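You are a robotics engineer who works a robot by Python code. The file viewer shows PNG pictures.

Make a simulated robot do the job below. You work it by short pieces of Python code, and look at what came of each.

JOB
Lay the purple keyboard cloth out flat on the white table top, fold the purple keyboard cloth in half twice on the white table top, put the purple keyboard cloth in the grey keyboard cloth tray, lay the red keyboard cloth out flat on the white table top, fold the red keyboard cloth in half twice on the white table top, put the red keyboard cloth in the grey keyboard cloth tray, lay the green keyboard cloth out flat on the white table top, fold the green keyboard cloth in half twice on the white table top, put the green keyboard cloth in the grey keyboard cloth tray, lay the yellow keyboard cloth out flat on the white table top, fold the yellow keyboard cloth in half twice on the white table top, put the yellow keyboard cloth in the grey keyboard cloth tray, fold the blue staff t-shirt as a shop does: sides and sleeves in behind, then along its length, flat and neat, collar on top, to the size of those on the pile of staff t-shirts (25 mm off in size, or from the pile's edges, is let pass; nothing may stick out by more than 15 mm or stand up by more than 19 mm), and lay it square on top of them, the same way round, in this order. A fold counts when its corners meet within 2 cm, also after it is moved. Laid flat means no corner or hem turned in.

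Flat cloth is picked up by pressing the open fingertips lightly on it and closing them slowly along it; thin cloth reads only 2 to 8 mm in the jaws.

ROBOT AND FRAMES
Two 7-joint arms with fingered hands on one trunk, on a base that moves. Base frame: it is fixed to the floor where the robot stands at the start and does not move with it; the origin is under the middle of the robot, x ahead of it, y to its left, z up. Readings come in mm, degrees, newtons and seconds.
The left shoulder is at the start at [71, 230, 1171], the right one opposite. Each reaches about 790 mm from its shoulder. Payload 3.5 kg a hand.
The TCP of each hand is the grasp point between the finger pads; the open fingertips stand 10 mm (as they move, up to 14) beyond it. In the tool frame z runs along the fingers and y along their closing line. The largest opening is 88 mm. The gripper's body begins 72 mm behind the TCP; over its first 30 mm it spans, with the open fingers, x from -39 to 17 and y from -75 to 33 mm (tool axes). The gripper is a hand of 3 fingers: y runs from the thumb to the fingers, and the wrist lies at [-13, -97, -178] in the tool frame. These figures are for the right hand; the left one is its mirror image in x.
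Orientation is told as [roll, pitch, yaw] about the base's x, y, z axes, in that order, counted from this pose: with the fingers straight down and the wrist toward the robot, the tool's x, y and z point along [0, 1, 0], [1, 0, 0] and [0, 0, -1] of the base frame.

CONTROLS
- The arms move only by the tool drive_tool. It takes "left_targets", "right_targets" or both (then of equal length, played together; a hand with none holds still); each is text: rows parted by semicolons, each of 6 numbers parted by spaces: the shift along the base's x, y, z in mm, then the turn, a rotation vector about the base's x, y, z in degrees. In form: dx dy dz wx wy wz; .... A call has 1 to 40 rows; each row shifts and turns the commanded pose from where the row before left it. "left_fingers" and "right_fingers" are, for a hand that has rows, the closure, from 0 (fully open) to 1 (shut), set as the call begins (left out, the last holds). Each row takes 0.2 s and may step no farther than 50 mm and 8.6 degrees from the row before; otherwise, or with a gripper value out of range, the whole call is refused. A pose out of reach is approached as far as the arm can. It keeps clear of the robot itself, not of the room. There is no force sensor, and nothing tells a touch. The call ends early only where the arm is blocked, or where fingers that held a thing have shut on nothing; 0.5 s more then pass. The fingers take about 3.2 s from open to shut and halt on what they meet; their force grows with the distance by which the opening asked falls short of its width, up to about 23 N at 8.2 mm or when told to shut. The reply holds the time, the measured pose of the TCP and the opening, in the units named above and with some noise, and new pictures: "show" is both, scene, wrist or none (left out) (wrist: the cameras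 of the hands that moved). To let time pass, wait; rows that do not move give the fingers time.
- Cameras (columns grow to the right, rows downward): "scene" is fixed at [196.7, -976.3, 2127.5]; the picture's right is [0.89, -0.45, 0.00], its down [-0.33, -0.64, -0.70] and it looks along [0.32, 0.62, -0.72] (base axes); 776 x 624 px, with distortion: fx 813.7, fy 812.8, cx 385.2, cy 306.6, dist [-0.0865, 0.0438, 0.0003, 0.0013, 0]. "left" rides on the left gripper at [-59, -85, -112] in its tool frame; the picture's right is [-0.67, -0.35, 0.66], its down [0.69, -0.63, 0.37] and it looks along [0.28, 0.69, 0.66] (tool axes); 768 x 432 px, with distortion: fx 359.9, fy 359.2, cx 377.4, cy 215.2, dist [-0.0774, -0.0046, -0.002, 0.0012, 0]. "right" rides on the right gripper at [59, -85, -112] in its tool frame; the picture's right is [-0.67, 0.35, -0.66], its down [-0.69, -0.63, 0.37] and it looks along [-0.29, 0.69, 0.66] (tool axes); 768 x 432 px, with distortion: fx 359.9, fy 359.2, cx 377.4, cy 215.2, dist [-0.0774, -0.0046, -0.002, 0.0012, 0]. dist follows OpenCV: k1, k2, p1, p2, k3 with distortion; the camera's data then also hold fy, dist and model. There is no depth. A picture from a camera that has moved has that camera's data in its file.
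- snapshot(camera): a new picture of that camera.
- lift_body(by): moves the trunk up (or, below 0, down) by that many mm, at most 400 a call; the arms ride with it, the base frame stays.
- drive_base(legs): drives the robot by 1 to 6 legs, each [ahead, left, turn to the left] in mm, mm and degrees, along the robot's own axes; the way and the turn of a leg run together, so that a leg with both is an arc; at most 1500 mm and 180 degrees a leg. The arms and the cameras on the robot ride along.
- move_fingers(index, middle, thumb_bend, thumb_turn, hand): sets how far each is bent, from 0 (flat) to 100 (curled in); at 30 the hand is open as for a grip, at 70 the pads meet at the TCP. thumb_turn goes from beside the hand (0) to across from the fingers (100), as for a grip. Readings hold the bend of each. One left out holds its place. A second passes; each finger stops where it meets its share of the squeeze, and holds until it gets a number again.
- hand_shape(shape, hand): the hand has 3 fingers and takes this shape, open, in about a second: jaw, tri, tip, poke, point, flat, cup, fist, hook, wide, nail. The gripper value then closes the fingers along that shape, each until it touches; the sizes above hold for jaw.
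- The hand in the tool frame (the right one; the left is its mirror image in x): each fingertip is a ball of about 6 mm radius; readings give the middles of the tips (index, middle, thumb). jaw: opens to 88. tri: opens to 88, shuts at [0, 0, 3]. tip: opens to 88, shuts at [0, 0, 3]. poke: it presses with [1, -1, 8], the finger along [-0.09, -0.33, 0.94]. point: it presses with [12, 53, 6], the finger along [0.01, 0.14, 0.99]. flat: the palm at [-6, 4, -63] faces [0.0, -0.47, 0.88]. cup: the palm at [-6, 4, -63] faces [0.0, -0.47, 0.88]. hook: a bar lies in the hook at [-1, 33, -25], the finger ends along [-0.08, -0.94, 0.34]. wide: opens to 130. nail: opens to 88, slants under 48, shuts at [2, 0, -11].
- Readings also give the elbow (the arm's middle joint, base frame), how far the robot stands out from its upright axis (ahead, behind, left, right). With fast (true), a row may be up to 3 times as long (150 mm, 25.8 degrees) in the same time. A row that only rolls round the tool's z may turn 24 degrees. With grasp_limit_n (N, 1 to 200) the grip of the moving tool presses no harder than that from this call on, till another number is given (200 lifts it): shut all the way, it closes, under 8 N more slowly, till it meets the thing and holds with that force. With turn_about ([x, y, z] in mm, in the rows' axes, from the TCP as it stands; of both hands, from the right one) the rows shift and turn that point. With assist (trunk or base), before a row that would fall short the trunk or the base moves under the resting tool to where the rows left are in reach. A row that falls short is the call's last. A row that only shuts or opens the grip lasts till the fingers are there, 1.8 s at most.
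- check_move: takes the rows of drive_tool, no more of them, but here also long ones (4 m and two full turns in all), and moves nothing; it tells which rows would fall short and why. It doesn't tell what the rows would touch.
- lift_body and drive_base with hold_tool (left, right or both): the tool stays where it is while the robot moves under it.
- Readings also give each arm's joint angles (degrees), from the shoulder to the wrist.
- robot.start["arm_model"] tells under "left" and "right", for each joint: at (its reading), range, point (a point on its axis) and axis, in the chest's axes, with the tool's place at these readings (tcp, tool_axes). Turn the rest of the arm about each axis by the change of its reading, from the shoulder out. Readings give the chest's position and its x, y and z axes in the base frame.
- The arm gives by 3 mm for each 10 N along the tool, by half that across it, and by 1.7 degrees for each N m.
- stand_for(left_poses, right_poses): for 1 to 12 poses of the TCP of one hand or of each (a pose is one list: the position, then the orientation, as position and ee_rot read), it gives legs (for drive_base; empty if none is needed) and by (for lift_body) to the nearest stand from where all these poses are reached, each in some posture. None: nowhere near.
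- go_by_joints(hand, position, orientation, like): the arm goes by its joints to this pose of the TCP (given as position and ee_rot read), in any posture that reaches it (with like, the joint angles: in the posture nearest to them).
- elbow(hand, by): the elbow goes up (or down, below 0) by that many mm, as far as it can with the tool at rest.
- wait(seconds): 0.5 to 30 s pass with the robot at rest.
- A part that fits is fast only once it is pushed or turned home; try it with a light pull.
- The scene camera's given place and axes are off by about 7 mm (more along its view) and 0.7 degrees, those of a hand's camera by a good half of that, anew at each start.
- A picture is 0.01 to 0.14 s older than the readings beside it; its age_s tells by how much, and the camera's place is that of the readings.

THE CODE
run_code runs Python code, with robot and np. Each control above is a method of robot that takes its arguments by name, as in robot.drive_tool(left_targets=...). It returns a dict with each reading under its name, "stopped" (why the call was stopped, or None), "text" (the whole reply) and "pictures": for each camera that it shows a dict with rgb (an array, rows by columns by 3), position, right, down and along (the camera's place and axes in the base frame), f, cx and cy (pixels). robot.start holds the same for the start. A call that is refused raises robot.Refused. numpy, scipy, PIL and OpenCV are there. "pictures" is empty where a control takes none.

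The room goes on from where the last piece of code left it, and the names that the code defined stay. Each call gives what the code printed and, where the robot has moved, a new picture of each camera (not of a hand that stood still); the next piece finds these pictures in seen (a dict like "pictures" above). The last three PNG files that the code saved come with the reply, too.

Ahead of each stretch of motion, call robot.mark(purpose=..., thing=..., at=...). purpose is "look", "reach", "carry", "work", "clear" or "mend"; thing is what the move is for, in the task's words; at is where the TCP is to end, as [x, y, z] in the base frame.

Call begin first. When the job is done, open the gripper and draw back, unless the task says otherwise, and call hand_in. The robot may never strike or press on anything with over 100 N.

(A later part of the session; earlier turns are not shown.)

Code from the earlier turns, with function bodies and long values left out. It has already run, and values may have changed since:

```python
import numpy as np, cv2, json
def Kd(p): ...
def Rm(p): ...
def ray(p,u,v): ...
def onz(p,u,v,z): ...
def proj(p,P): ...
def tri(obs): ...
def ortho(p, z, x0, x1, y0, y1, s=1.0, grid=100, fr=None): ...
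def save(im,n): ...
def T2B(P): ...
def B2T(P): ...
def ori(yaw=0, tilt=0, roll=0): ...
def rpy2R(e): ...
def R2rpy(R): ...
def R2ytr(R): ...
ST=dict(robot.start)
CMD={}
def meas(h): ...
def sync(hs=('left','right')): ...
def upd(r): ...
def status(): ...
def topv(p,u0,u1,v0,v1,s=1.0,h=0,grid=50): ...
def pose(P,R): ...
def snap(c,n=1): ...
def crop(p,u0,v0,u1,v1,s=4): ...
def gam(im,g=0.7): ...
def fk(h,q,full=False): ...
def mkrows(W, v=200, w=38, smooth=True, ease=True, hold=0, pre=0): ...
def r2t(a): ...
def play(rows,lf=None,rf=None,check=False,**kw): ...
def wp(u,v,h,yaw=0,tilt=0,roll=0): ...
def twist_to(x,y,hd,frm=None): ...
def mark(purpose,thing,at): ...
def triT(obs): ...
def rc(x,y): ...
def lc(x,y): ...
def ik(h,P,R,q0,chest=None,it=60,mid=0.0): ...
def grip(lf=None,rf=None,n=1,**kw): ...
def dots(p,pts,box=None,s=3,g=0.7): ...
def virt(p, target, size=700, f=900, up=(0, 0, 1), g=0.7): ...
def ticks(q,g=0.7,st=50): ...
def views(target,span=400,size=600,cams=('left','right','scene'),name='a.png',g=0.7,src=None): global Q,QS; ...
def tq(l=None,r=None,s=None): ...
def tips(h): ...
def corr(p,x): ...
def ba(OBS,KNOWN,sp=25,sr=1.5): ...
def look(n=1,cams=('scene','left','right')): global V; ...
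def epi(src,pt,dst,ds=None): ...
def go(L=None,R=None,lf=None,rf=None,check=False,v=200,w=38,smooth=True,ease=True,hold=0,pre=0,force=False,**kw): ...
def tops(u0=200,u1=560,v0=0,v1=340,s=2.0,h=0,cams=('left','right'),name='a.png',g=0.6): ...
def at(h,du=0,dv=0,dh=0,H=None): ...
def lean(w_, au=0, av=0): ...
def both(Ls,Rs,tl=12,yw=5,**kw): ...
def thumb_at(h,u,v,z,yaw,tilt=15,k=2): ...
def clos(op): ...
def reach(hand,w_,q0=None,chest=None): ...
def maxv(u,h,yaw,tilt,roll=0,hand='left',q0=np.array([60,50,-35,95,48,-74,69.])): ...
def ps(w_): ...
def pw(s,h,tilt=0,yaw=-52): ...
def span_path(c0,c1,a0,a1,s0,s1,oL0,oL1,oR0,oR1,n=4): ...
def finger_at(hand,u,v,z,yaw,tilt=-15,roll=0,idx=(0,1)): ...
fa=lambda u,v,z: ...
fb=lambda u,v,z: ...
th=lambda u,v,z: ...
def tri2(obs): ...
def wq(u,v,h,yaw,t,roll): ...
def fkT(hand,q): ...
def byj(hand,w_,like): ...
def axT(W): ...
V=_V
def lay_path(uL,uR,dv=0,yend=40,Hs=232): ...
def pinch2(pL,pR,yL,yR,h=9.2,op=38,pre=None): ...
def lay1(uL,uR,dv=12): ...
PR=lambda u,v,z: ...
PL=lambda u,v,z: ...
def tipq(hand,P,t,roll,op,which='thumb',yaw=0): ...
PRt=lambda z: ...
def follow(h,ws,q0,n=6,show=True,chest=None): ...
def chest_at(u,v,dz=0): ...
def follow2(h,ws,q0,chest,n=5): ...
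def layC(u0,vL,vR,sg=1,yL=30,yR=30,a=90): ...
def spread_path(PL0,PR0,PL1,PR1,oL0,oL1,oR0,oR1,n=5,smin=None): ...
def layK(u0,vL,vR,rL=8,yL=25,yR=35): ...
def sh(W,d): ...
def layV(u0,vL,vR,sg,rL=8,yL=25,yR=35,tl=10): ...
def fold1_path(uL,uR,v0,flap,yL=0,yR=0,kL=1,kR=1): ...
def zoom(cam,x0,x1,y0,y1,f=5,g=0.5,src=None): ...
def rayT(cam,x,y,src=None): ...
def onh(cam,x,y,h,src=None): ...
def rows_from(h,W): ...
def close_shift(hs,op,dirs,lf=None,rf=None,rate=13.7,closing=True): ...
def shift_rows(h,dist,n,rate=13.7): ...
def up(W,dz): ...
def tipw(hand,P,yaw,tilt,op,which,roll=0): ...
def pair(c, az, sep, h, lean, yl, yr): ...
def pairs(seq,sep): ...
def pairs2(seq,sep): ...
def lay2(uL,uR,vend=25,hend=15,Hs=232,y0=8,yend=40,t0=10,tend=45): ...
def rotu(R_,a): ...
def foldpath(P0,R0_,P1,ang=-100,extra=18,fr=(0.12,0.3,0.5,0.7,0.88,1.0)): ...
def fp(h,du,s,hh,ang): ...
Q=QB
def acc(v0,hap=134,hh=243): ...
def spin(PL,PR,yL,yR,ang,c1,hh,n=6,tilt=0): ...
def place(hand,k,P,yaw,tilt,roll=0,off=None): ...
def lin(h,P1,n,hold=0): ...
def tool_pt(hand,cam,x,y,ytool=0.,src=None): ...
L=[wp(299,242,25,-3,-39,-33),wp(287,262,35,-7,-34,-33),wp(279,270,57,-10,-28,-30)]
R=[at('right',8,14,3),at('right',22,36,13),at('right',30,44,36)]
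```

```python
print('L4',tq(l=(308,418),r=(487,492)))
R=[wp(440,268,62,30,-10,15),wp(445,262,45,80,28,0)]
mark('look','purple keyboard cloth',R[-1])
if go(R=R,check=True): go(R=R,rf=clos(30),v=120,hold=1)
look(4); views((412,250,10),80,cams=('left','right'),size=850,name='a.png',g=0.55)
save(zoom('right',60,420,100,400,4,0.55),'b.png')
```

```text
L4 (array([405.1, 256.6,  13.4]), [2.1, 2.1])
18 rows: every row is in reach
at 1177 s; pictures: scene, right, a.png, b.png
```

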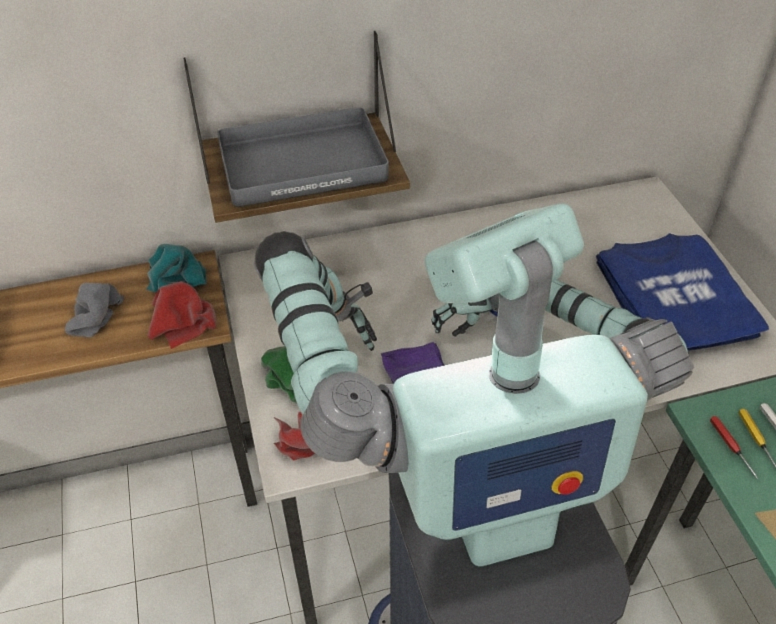

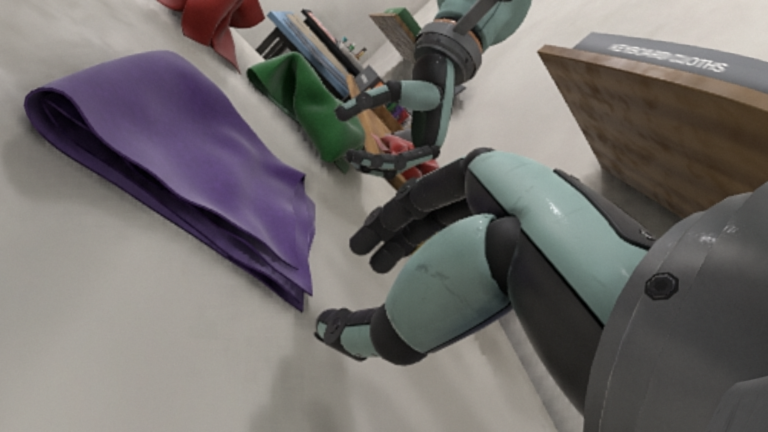

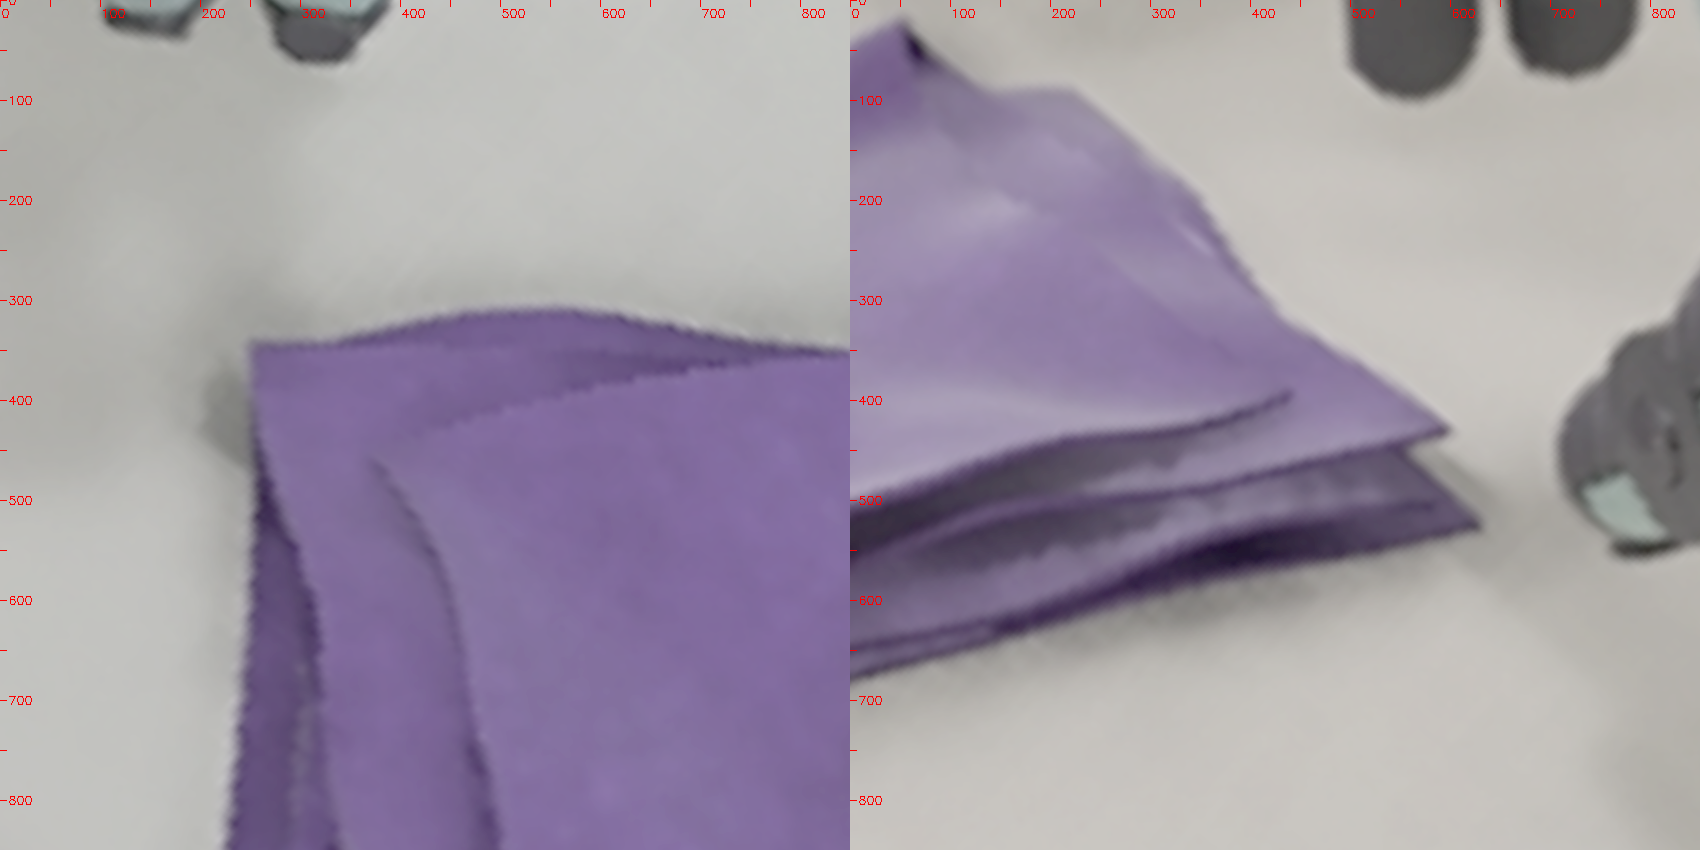

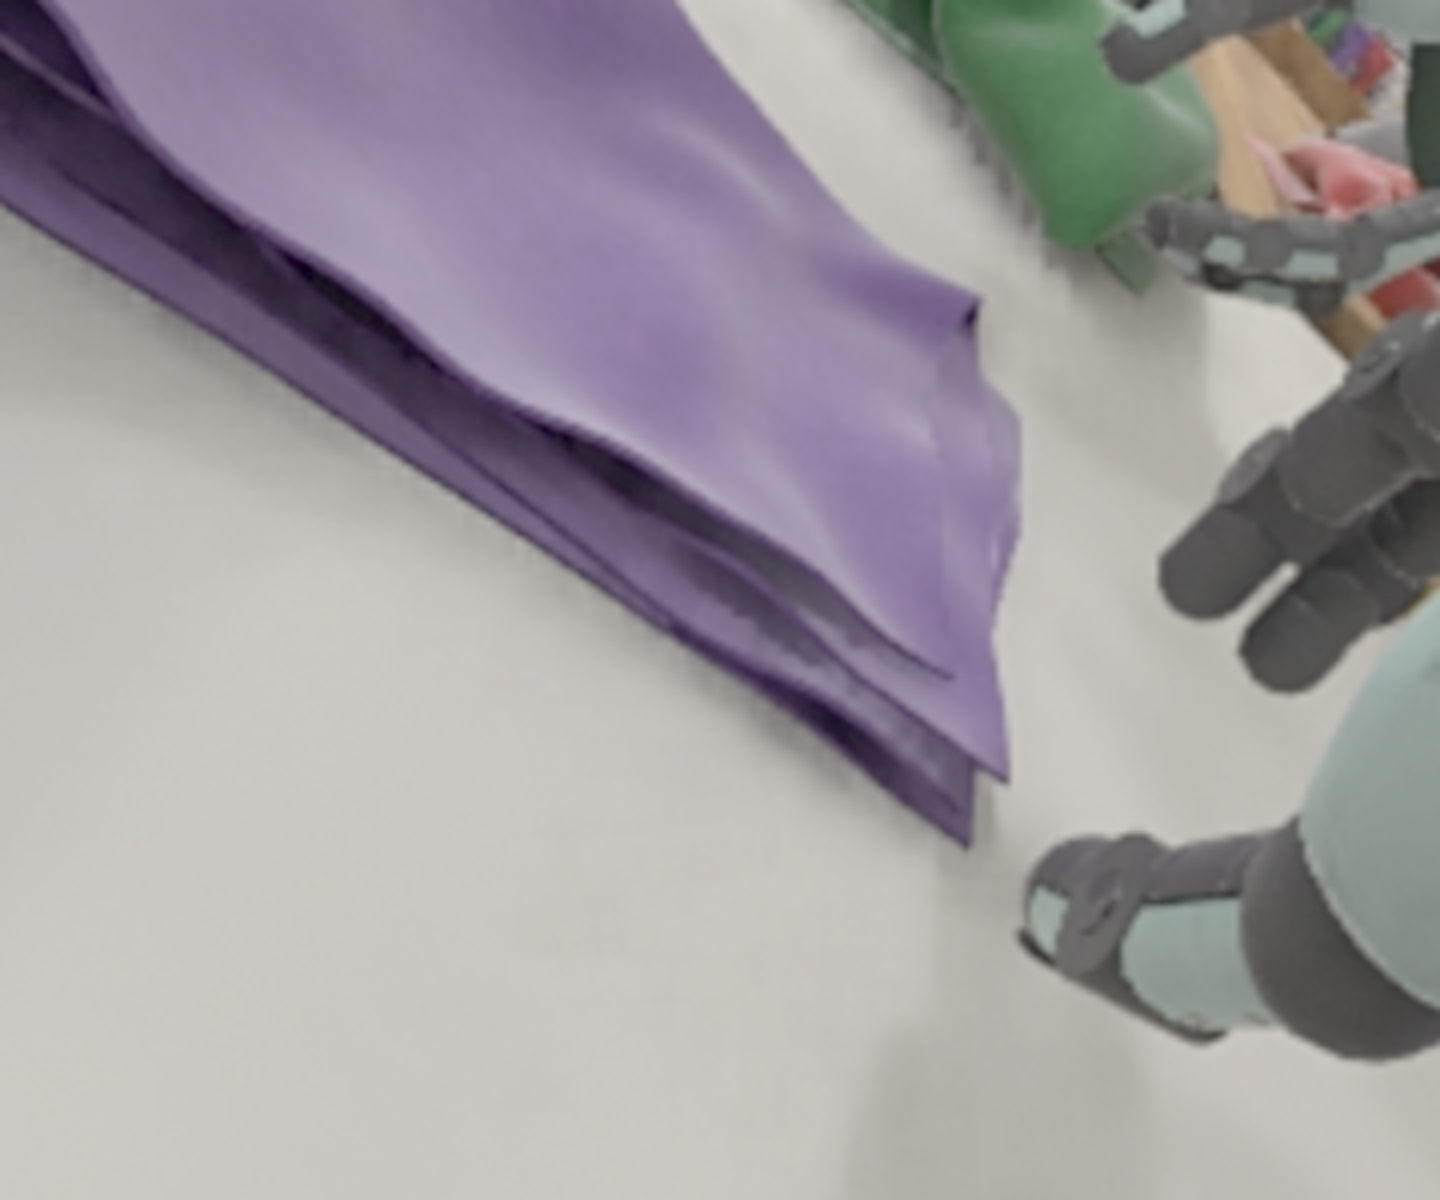

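```python
print('L4',tq(l=(372,460),r=(443,392)))
print('L3',tq(l=(250,342),r=(600,430)))
for hh in (1,2,3,4,5): print('L1',hh,onh('right',632,527,hh,src=Q).round(1),'L2',hh+2,onh('right',585,505,hh+2,src=Q).round(1))
print('L4 edge',tq(l=(480,415),r=(350,425)),tq(l=(600,385),r=(230,438)),tq(l=(740,365),r=(100,475)))
print('L3 edge',tq(l=(450,345),r=(380,480)),tq(l=(600,352),r=(220,502)))
print('L2 edge',tq(l=(530,308),r=(380,540)))
```

```text
L4 (array([407.6, 254.5,  10.4]), [0.6, 0.6])
L3 (array([420.8, 265.3,  10.8]), [1.3, 1.3])
L1 1 [423.6 266.2   1. ] L2 3 [421.1 262.5   3. ]
L1 2 [424.9 265.4   2. ] L2 4 [422.4 261.7   4. ]
L1 3 [426.3 264.6   3. ] L2 5 [423.8 260.9   5. ]
L1 4 [427.6 263.8   4. ] L2 6 [425.2 260.1   6. ]
L1 5 [428.9 263.    5. ] L2 7 [426.5 259.3   7. ]
L4 edge (array([411.5, 243.8,  11.5]), [1.1, 1.1]) (array([412.9, 232.1,  13.8]), [1.6, 1.6]) (array([414.8, 219.2,  14.2]), [1.3, 1.3])
L3 edge (array([419.9, 244.8,  10.4]), [2.7, 2.7]) (array([418.4, 230.3,  10.9]), [2.9, 2.9])
L2 edge (array([426.4, 239.2,   8.7]), [0.1, 0.1])
at 1177 s; pictures: none, as the robot has not moved
```

```python
views((425,175,15),190,cams=('right',),size=1400,name='a.png',g=0.5)
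QS1=dict(Q)
print(B2T(V['right']['position']))
def onu(cam,x,y,u,src=None):
    o,d=rayT(cam,x,y,src); return (o+d*(u-o[0])/d[0]).round(1)
def onv(cam,x,y,v,src=None):
    o,d=rayT(cam,x,y,src); return (o+d*(v-o[1])/d[1]).round(1)
```

```text
[561.8 180.9 106.3]
at 1177 s; pictures: a.png
```

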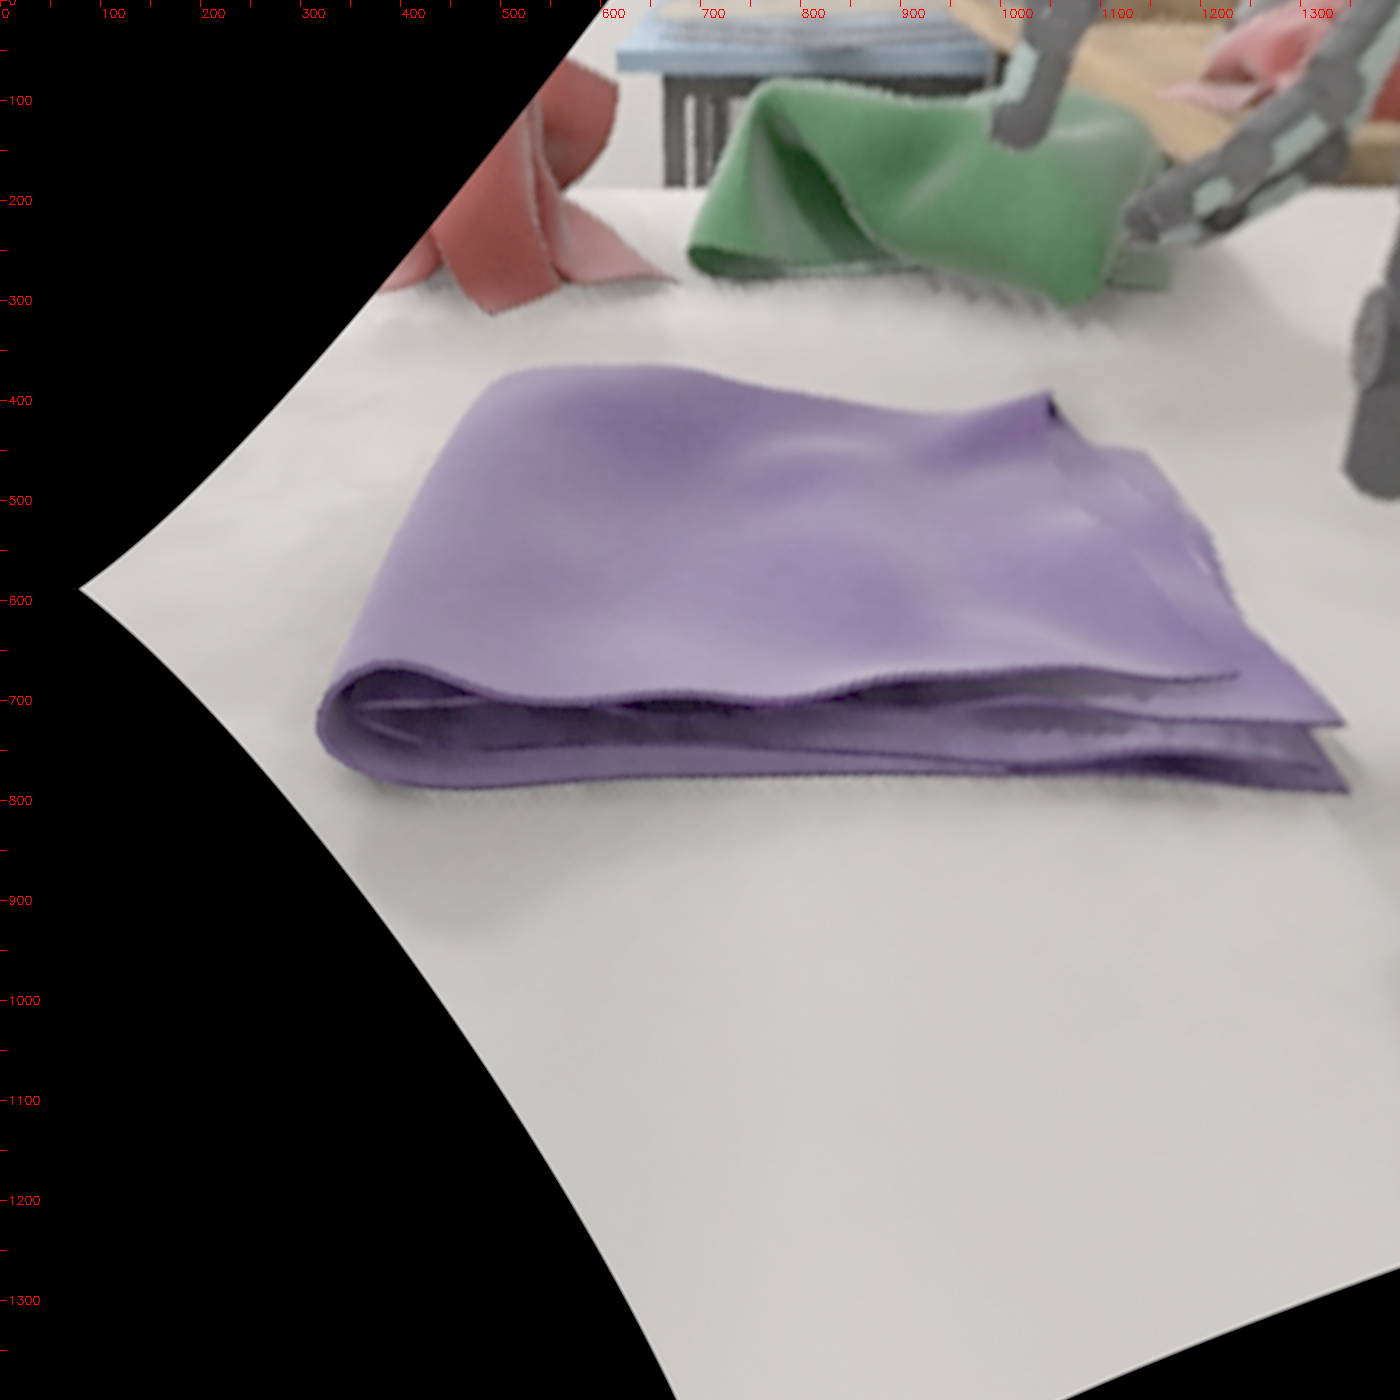

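```python
print(onu('right',385,665,433,Q),onu('right',550,700,428,Q),onu('right',680,692,424,Q),onu('right',420,788,432,Q),onu('right',400,706,422,Q))
mark('mend','purple keyboard cloth',(405,240,25))
Lp=[place('left',1,(311,265,22),-10,-24,-26),place('left',1,(311,264,7.2),-10,-24,-26)]
Rp=[place('right',2,(462,170,25),88,42,0),place('right',2,(448,134,11),90,45,0)]
if go(L=Lp,R=Rp,check=True): go(L=Lp,R=Rp,v=[110,45],hold=1)
print(tips('left'),tips('right')); look(3)
views((425,150,15),110,cams=('left','right'),size=850,name='a.png',g=0.55)
```

```text
[433.  135.3  24.5] [428.  155.1  16.4] [424.  172.2  15.6] [432.  136.9   4.1] [422.  132.5  10.8]
5 rows: every row is in reach
[[324.4 264.8  14.5]
 [311.2 263.7   8.4]
 [308.6 233.3  25.8]] [[415.9 127.9  39.9]
 [415.7 141.4  40.9]
 [447.3 133.9  11.2]]
at 1180 s; pictures: scene, right, left, a.png
```

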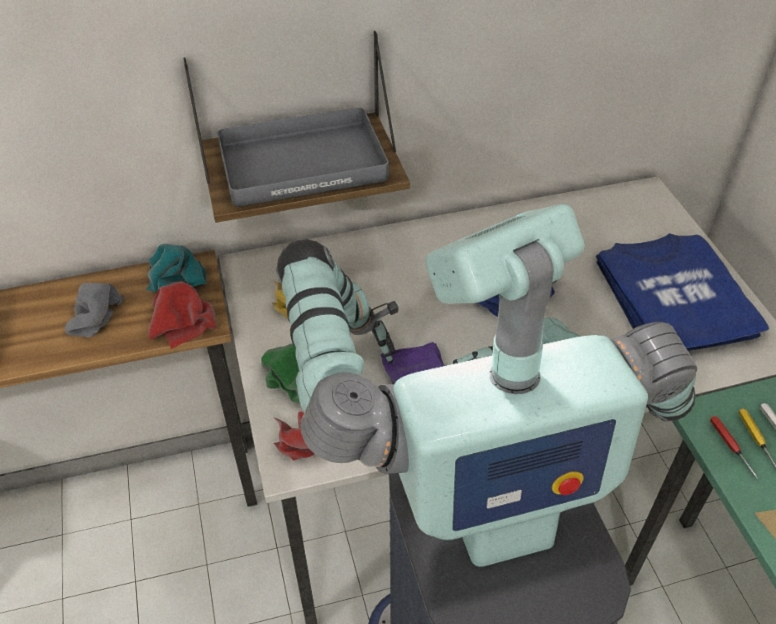

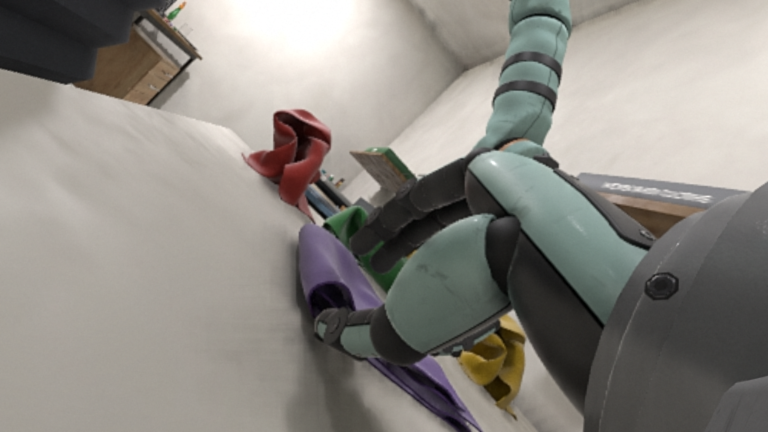

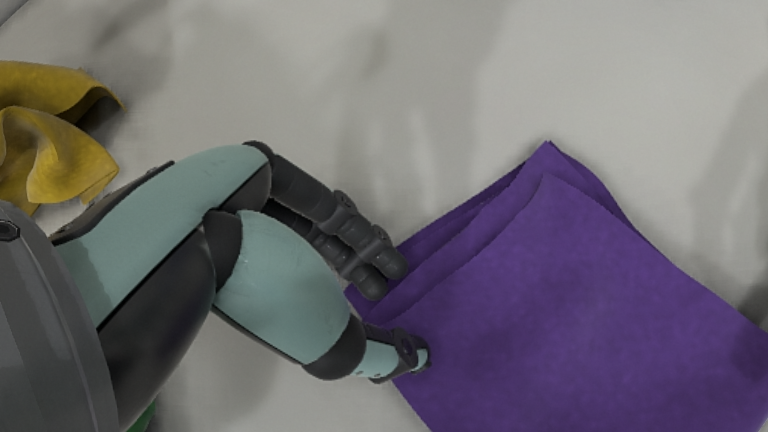

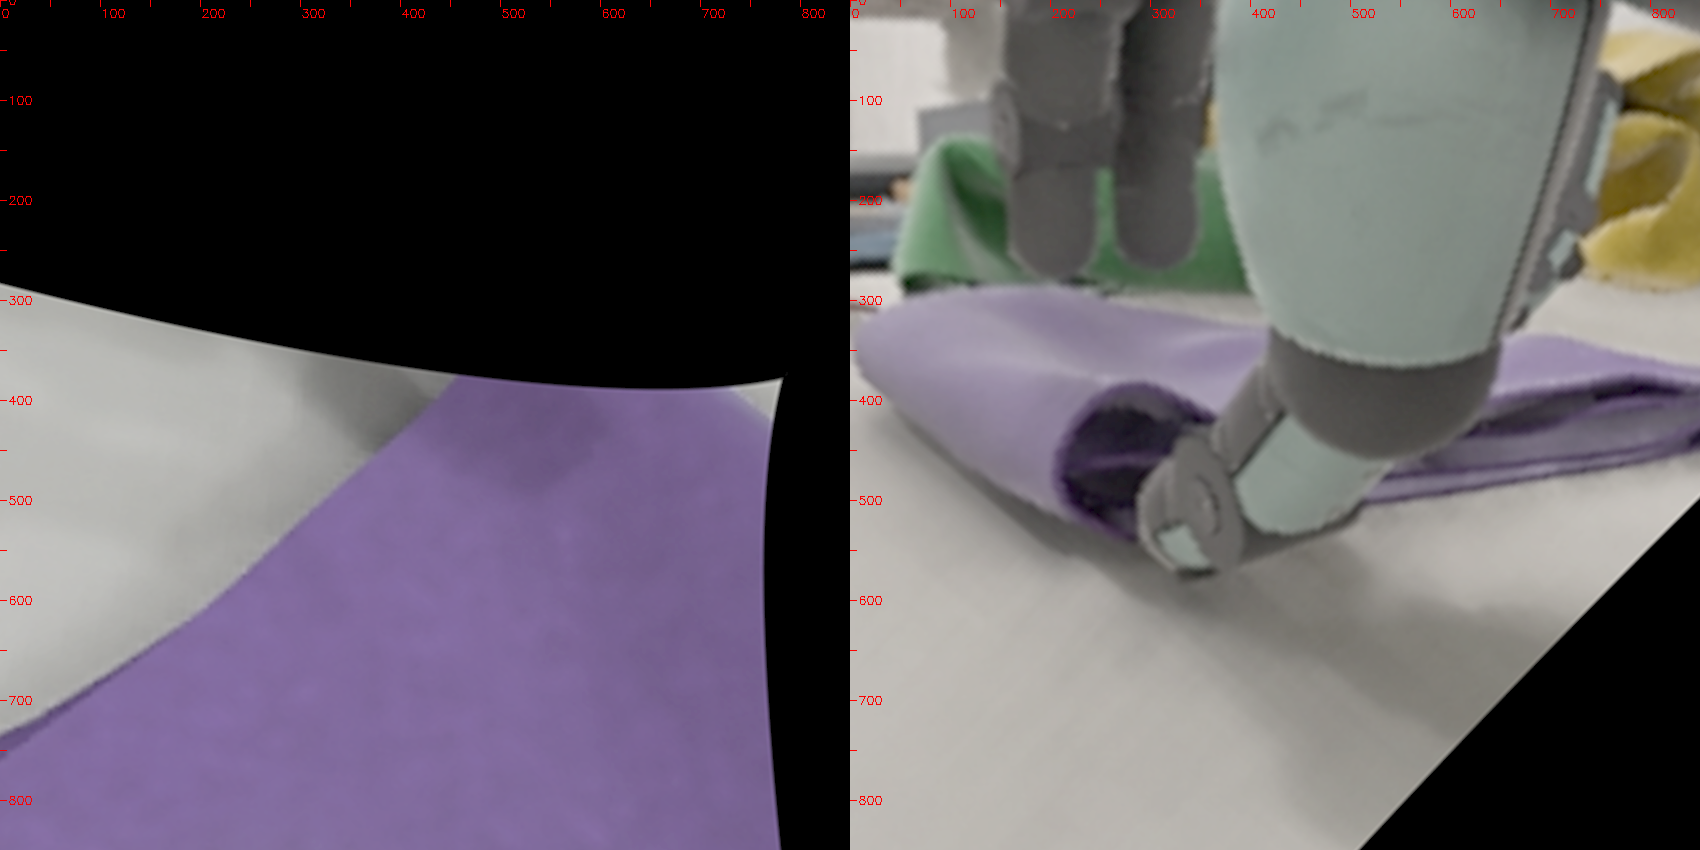

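```python
th=np.array(ST['right_fingertips'][2])
pts=[(430,136,14),(423,139,18.5),(418,150,19),(413,180,18.5),(405,215,18),(401,234,17.5)]
Rp=[place('right',2,p,90,45,0,off=th) for p in pts]
if go(R=Rp,check=True): go(R=Rp,v=[35,25,30,45,45,40],hold=1)
print(tips('left'),tips('right')); look(3)
views((410,240,15),110,cams=('left','right'),size=850,name='a.png',g=0.55)
```

```text
5 rows: every row is in reach
[[324.4 265.1  14.3]
 [311.2 263.9   8.2]
 [308.5 233.6  25.6]] [[368.4 227.8  46.4]
 [368.3 241.3  47.4]
 [399.8 233.9  17.7]]
at 1184 s; pictures: scene, right, a.png
```

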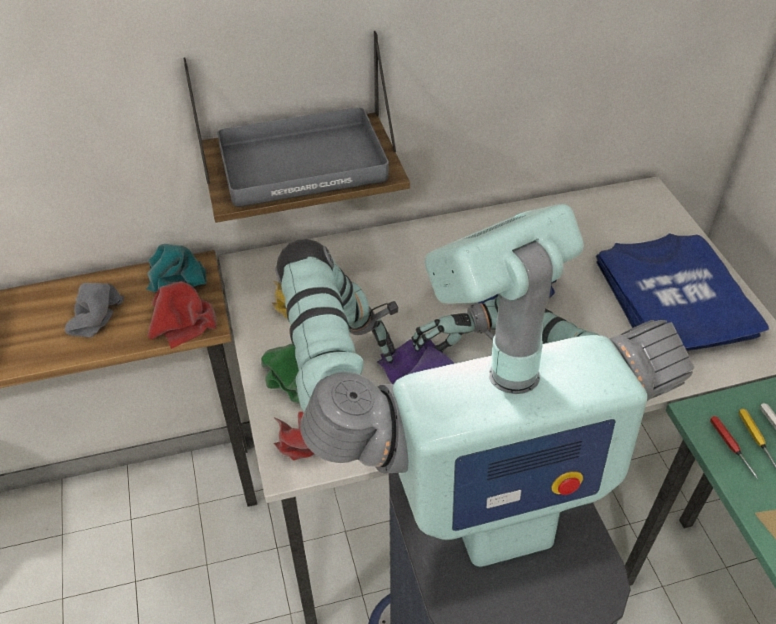

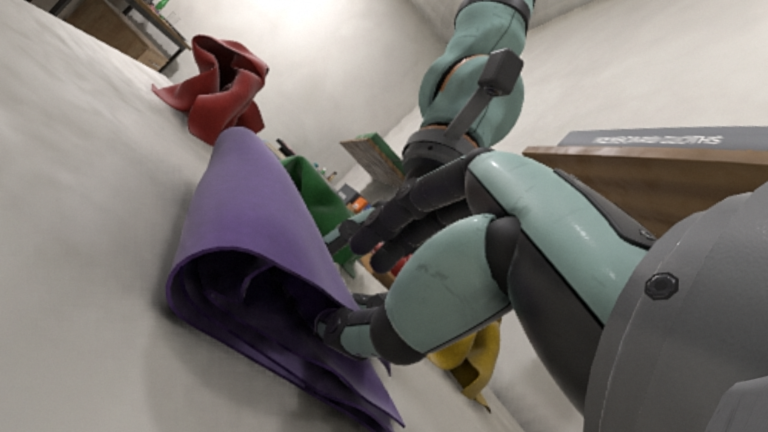

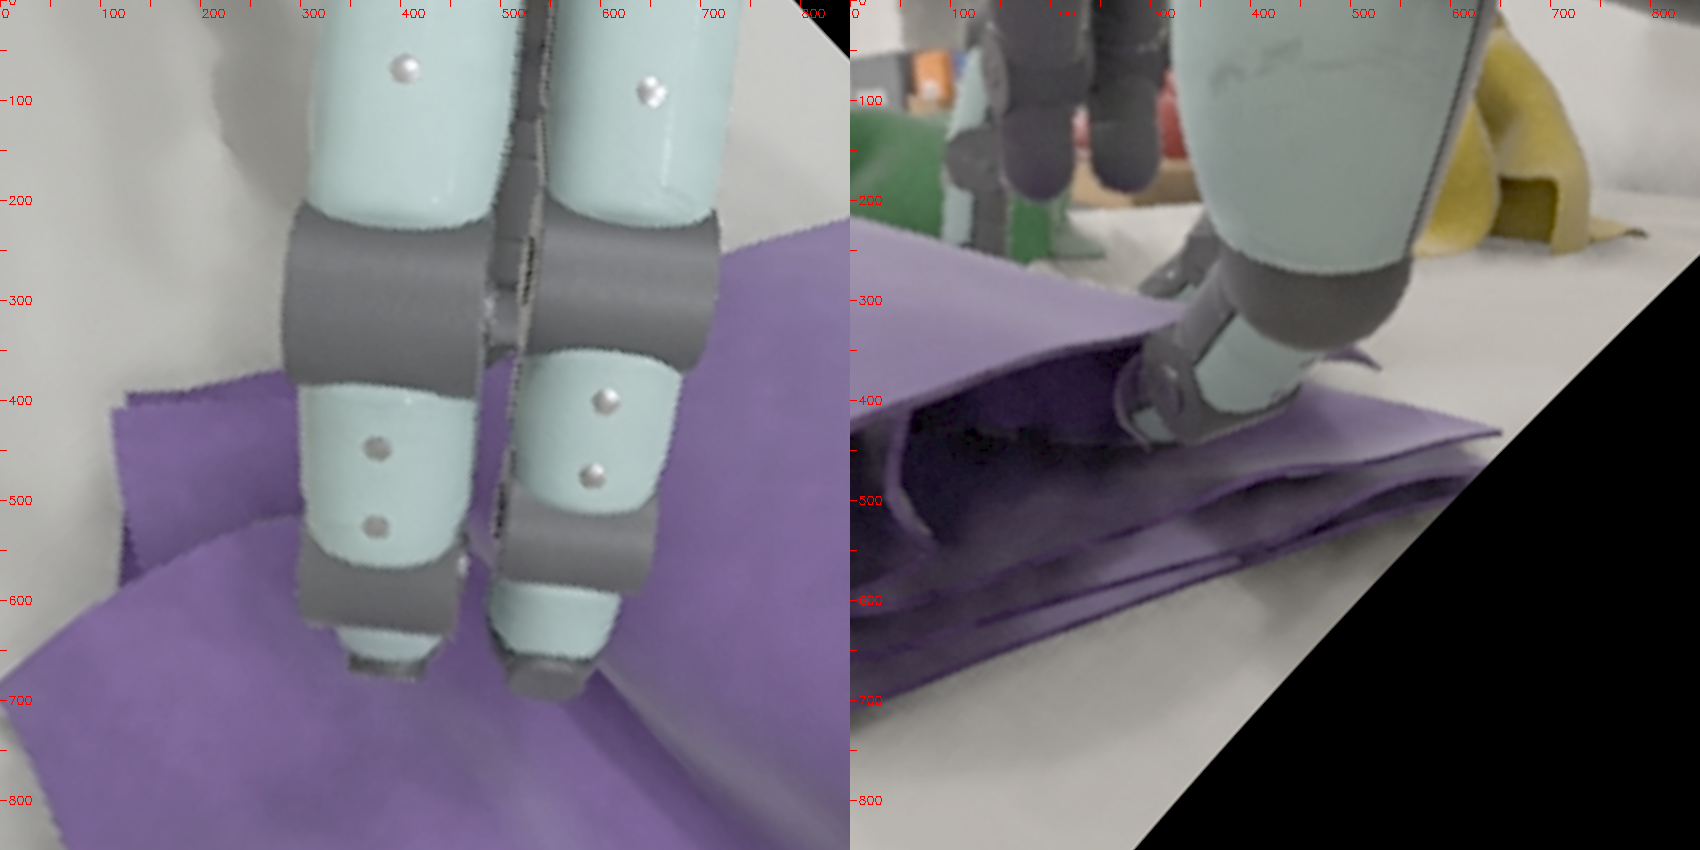

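```python
save(np.hstack([gam(V['left']['rgb'],0.6),gam(V['right']['rgb'],0.6)]),'b.png')
tops(250,480,80,330,3.0,h=10,cams=('left','scene'),name='c.png')
views((390,250,15),170,cams=('left','right'),size=850,name='a.png',g=0.55)
```

```text
at 1184 s; pictures: b.png, c.png, a.png
```

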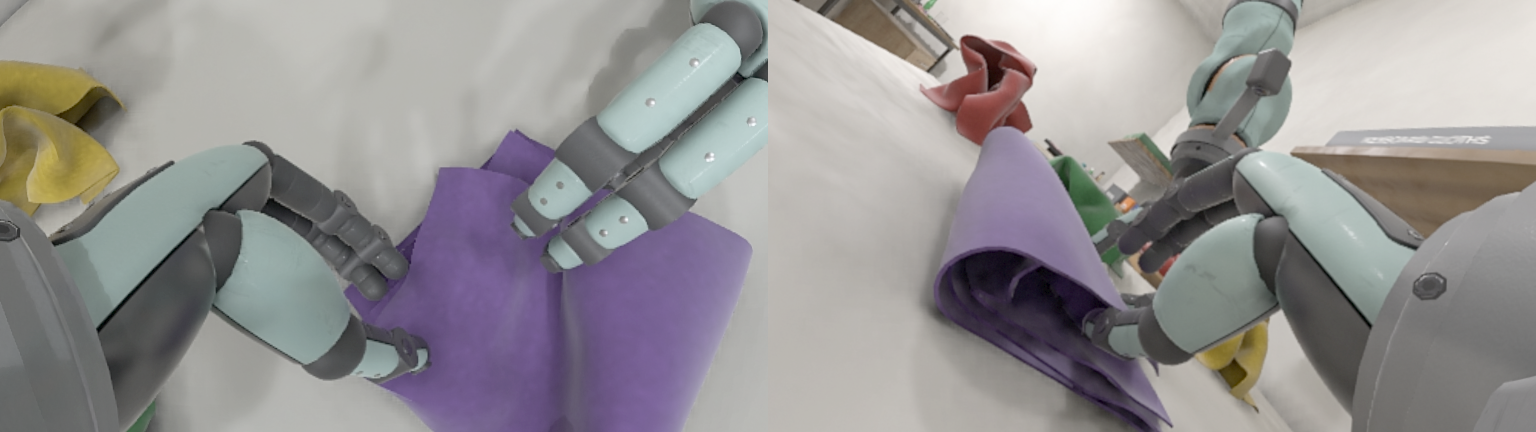

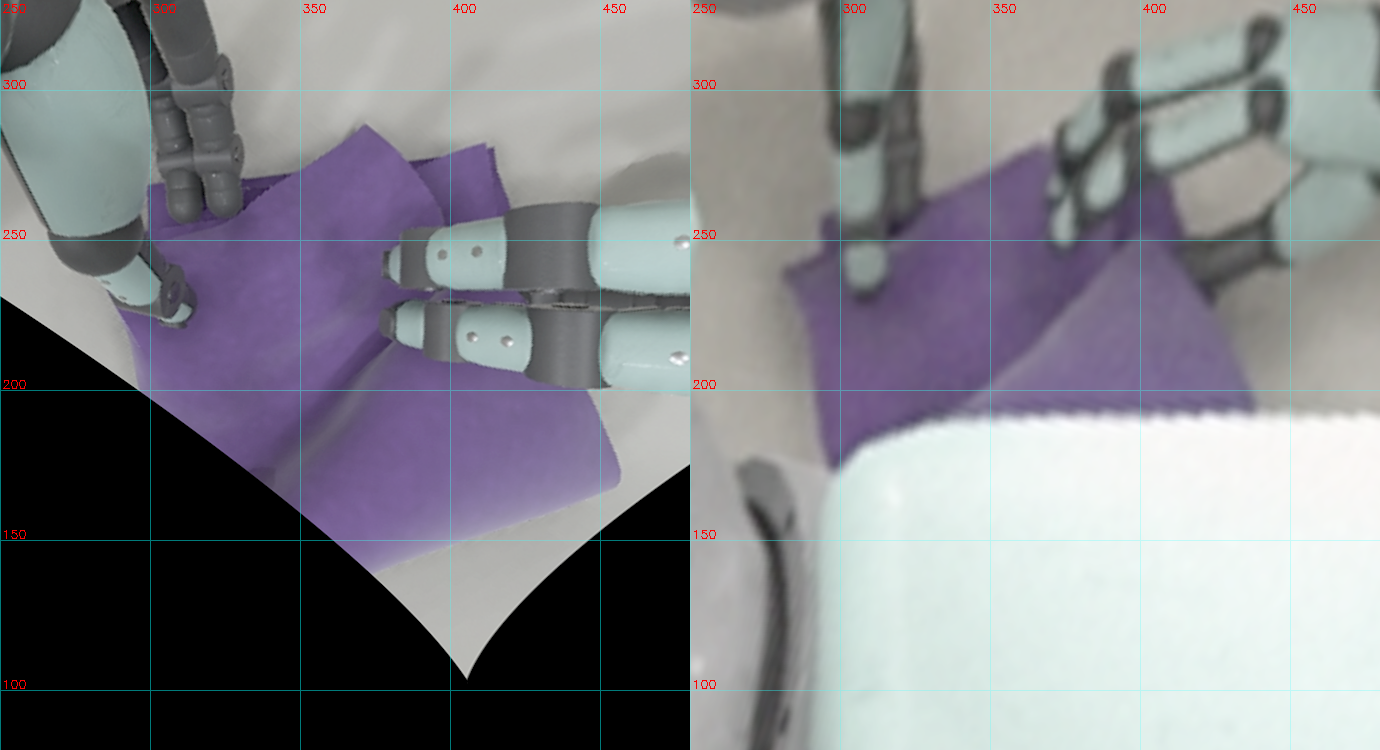

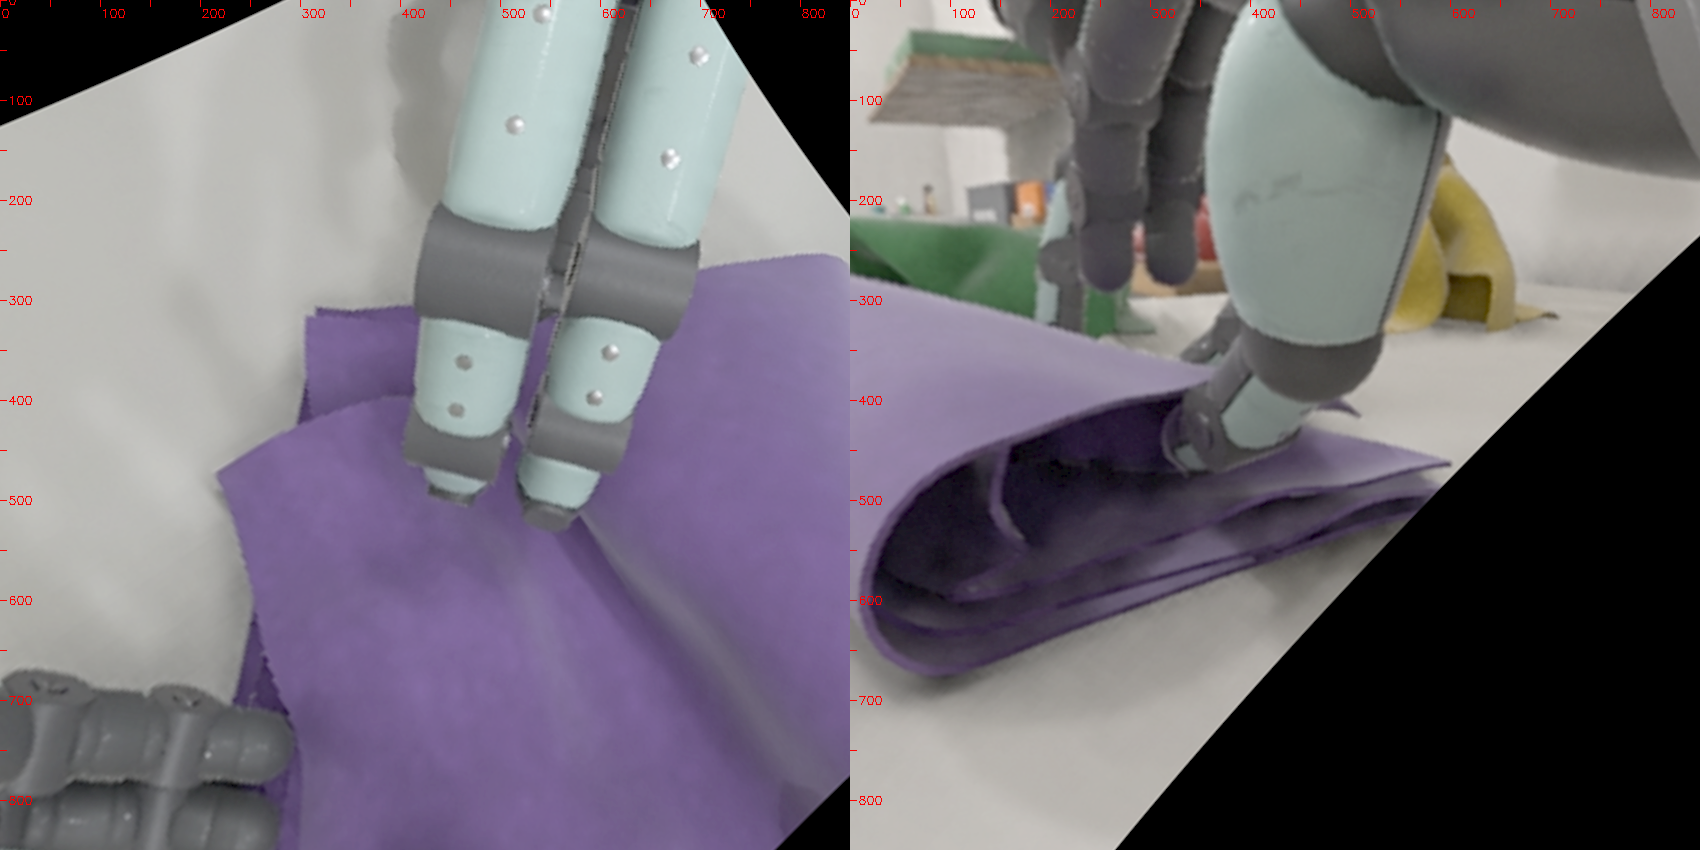

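```python
play({'right':shift_rows('right',-15,9)},None,1.0)
P=B2T(CMD['right'][0]); print(P,tips('right'))
Rp=[wp(P[0]+12,P[1]-14,P[2],84,45,0),wp(P[0]+22,P[1]-30,P[2],76,45,0)]
if go(R=Rp,check=True): go(R=Rp,v=30,hold=1)
print(tips('left'),tips('right')); look(3)
tops(250,480,80,330,3.0,h=10,cams=('left','scene'),name='c.png')
views((400,240,15),170,cams=('left','right'),size=850,name='a.png',g=0.55)
```

```text
[397.5 233.2  23.7] [[393.3 226.3  22.2]
 [393.9 242.8  20.7]
 [397.3 234.   17.8]]
3 rows: every row is in reach
[[324.4 264.9  14.2]
 [311.2 263.7   8.1]
 [308.6 233.4  25.5]] [[414.  197.2  22.5]
 [419.4 212.9  21.8]
 [419.8 203.7  18.1]]
at 1189 s; pictures: scene, right, c.png, a.png
```

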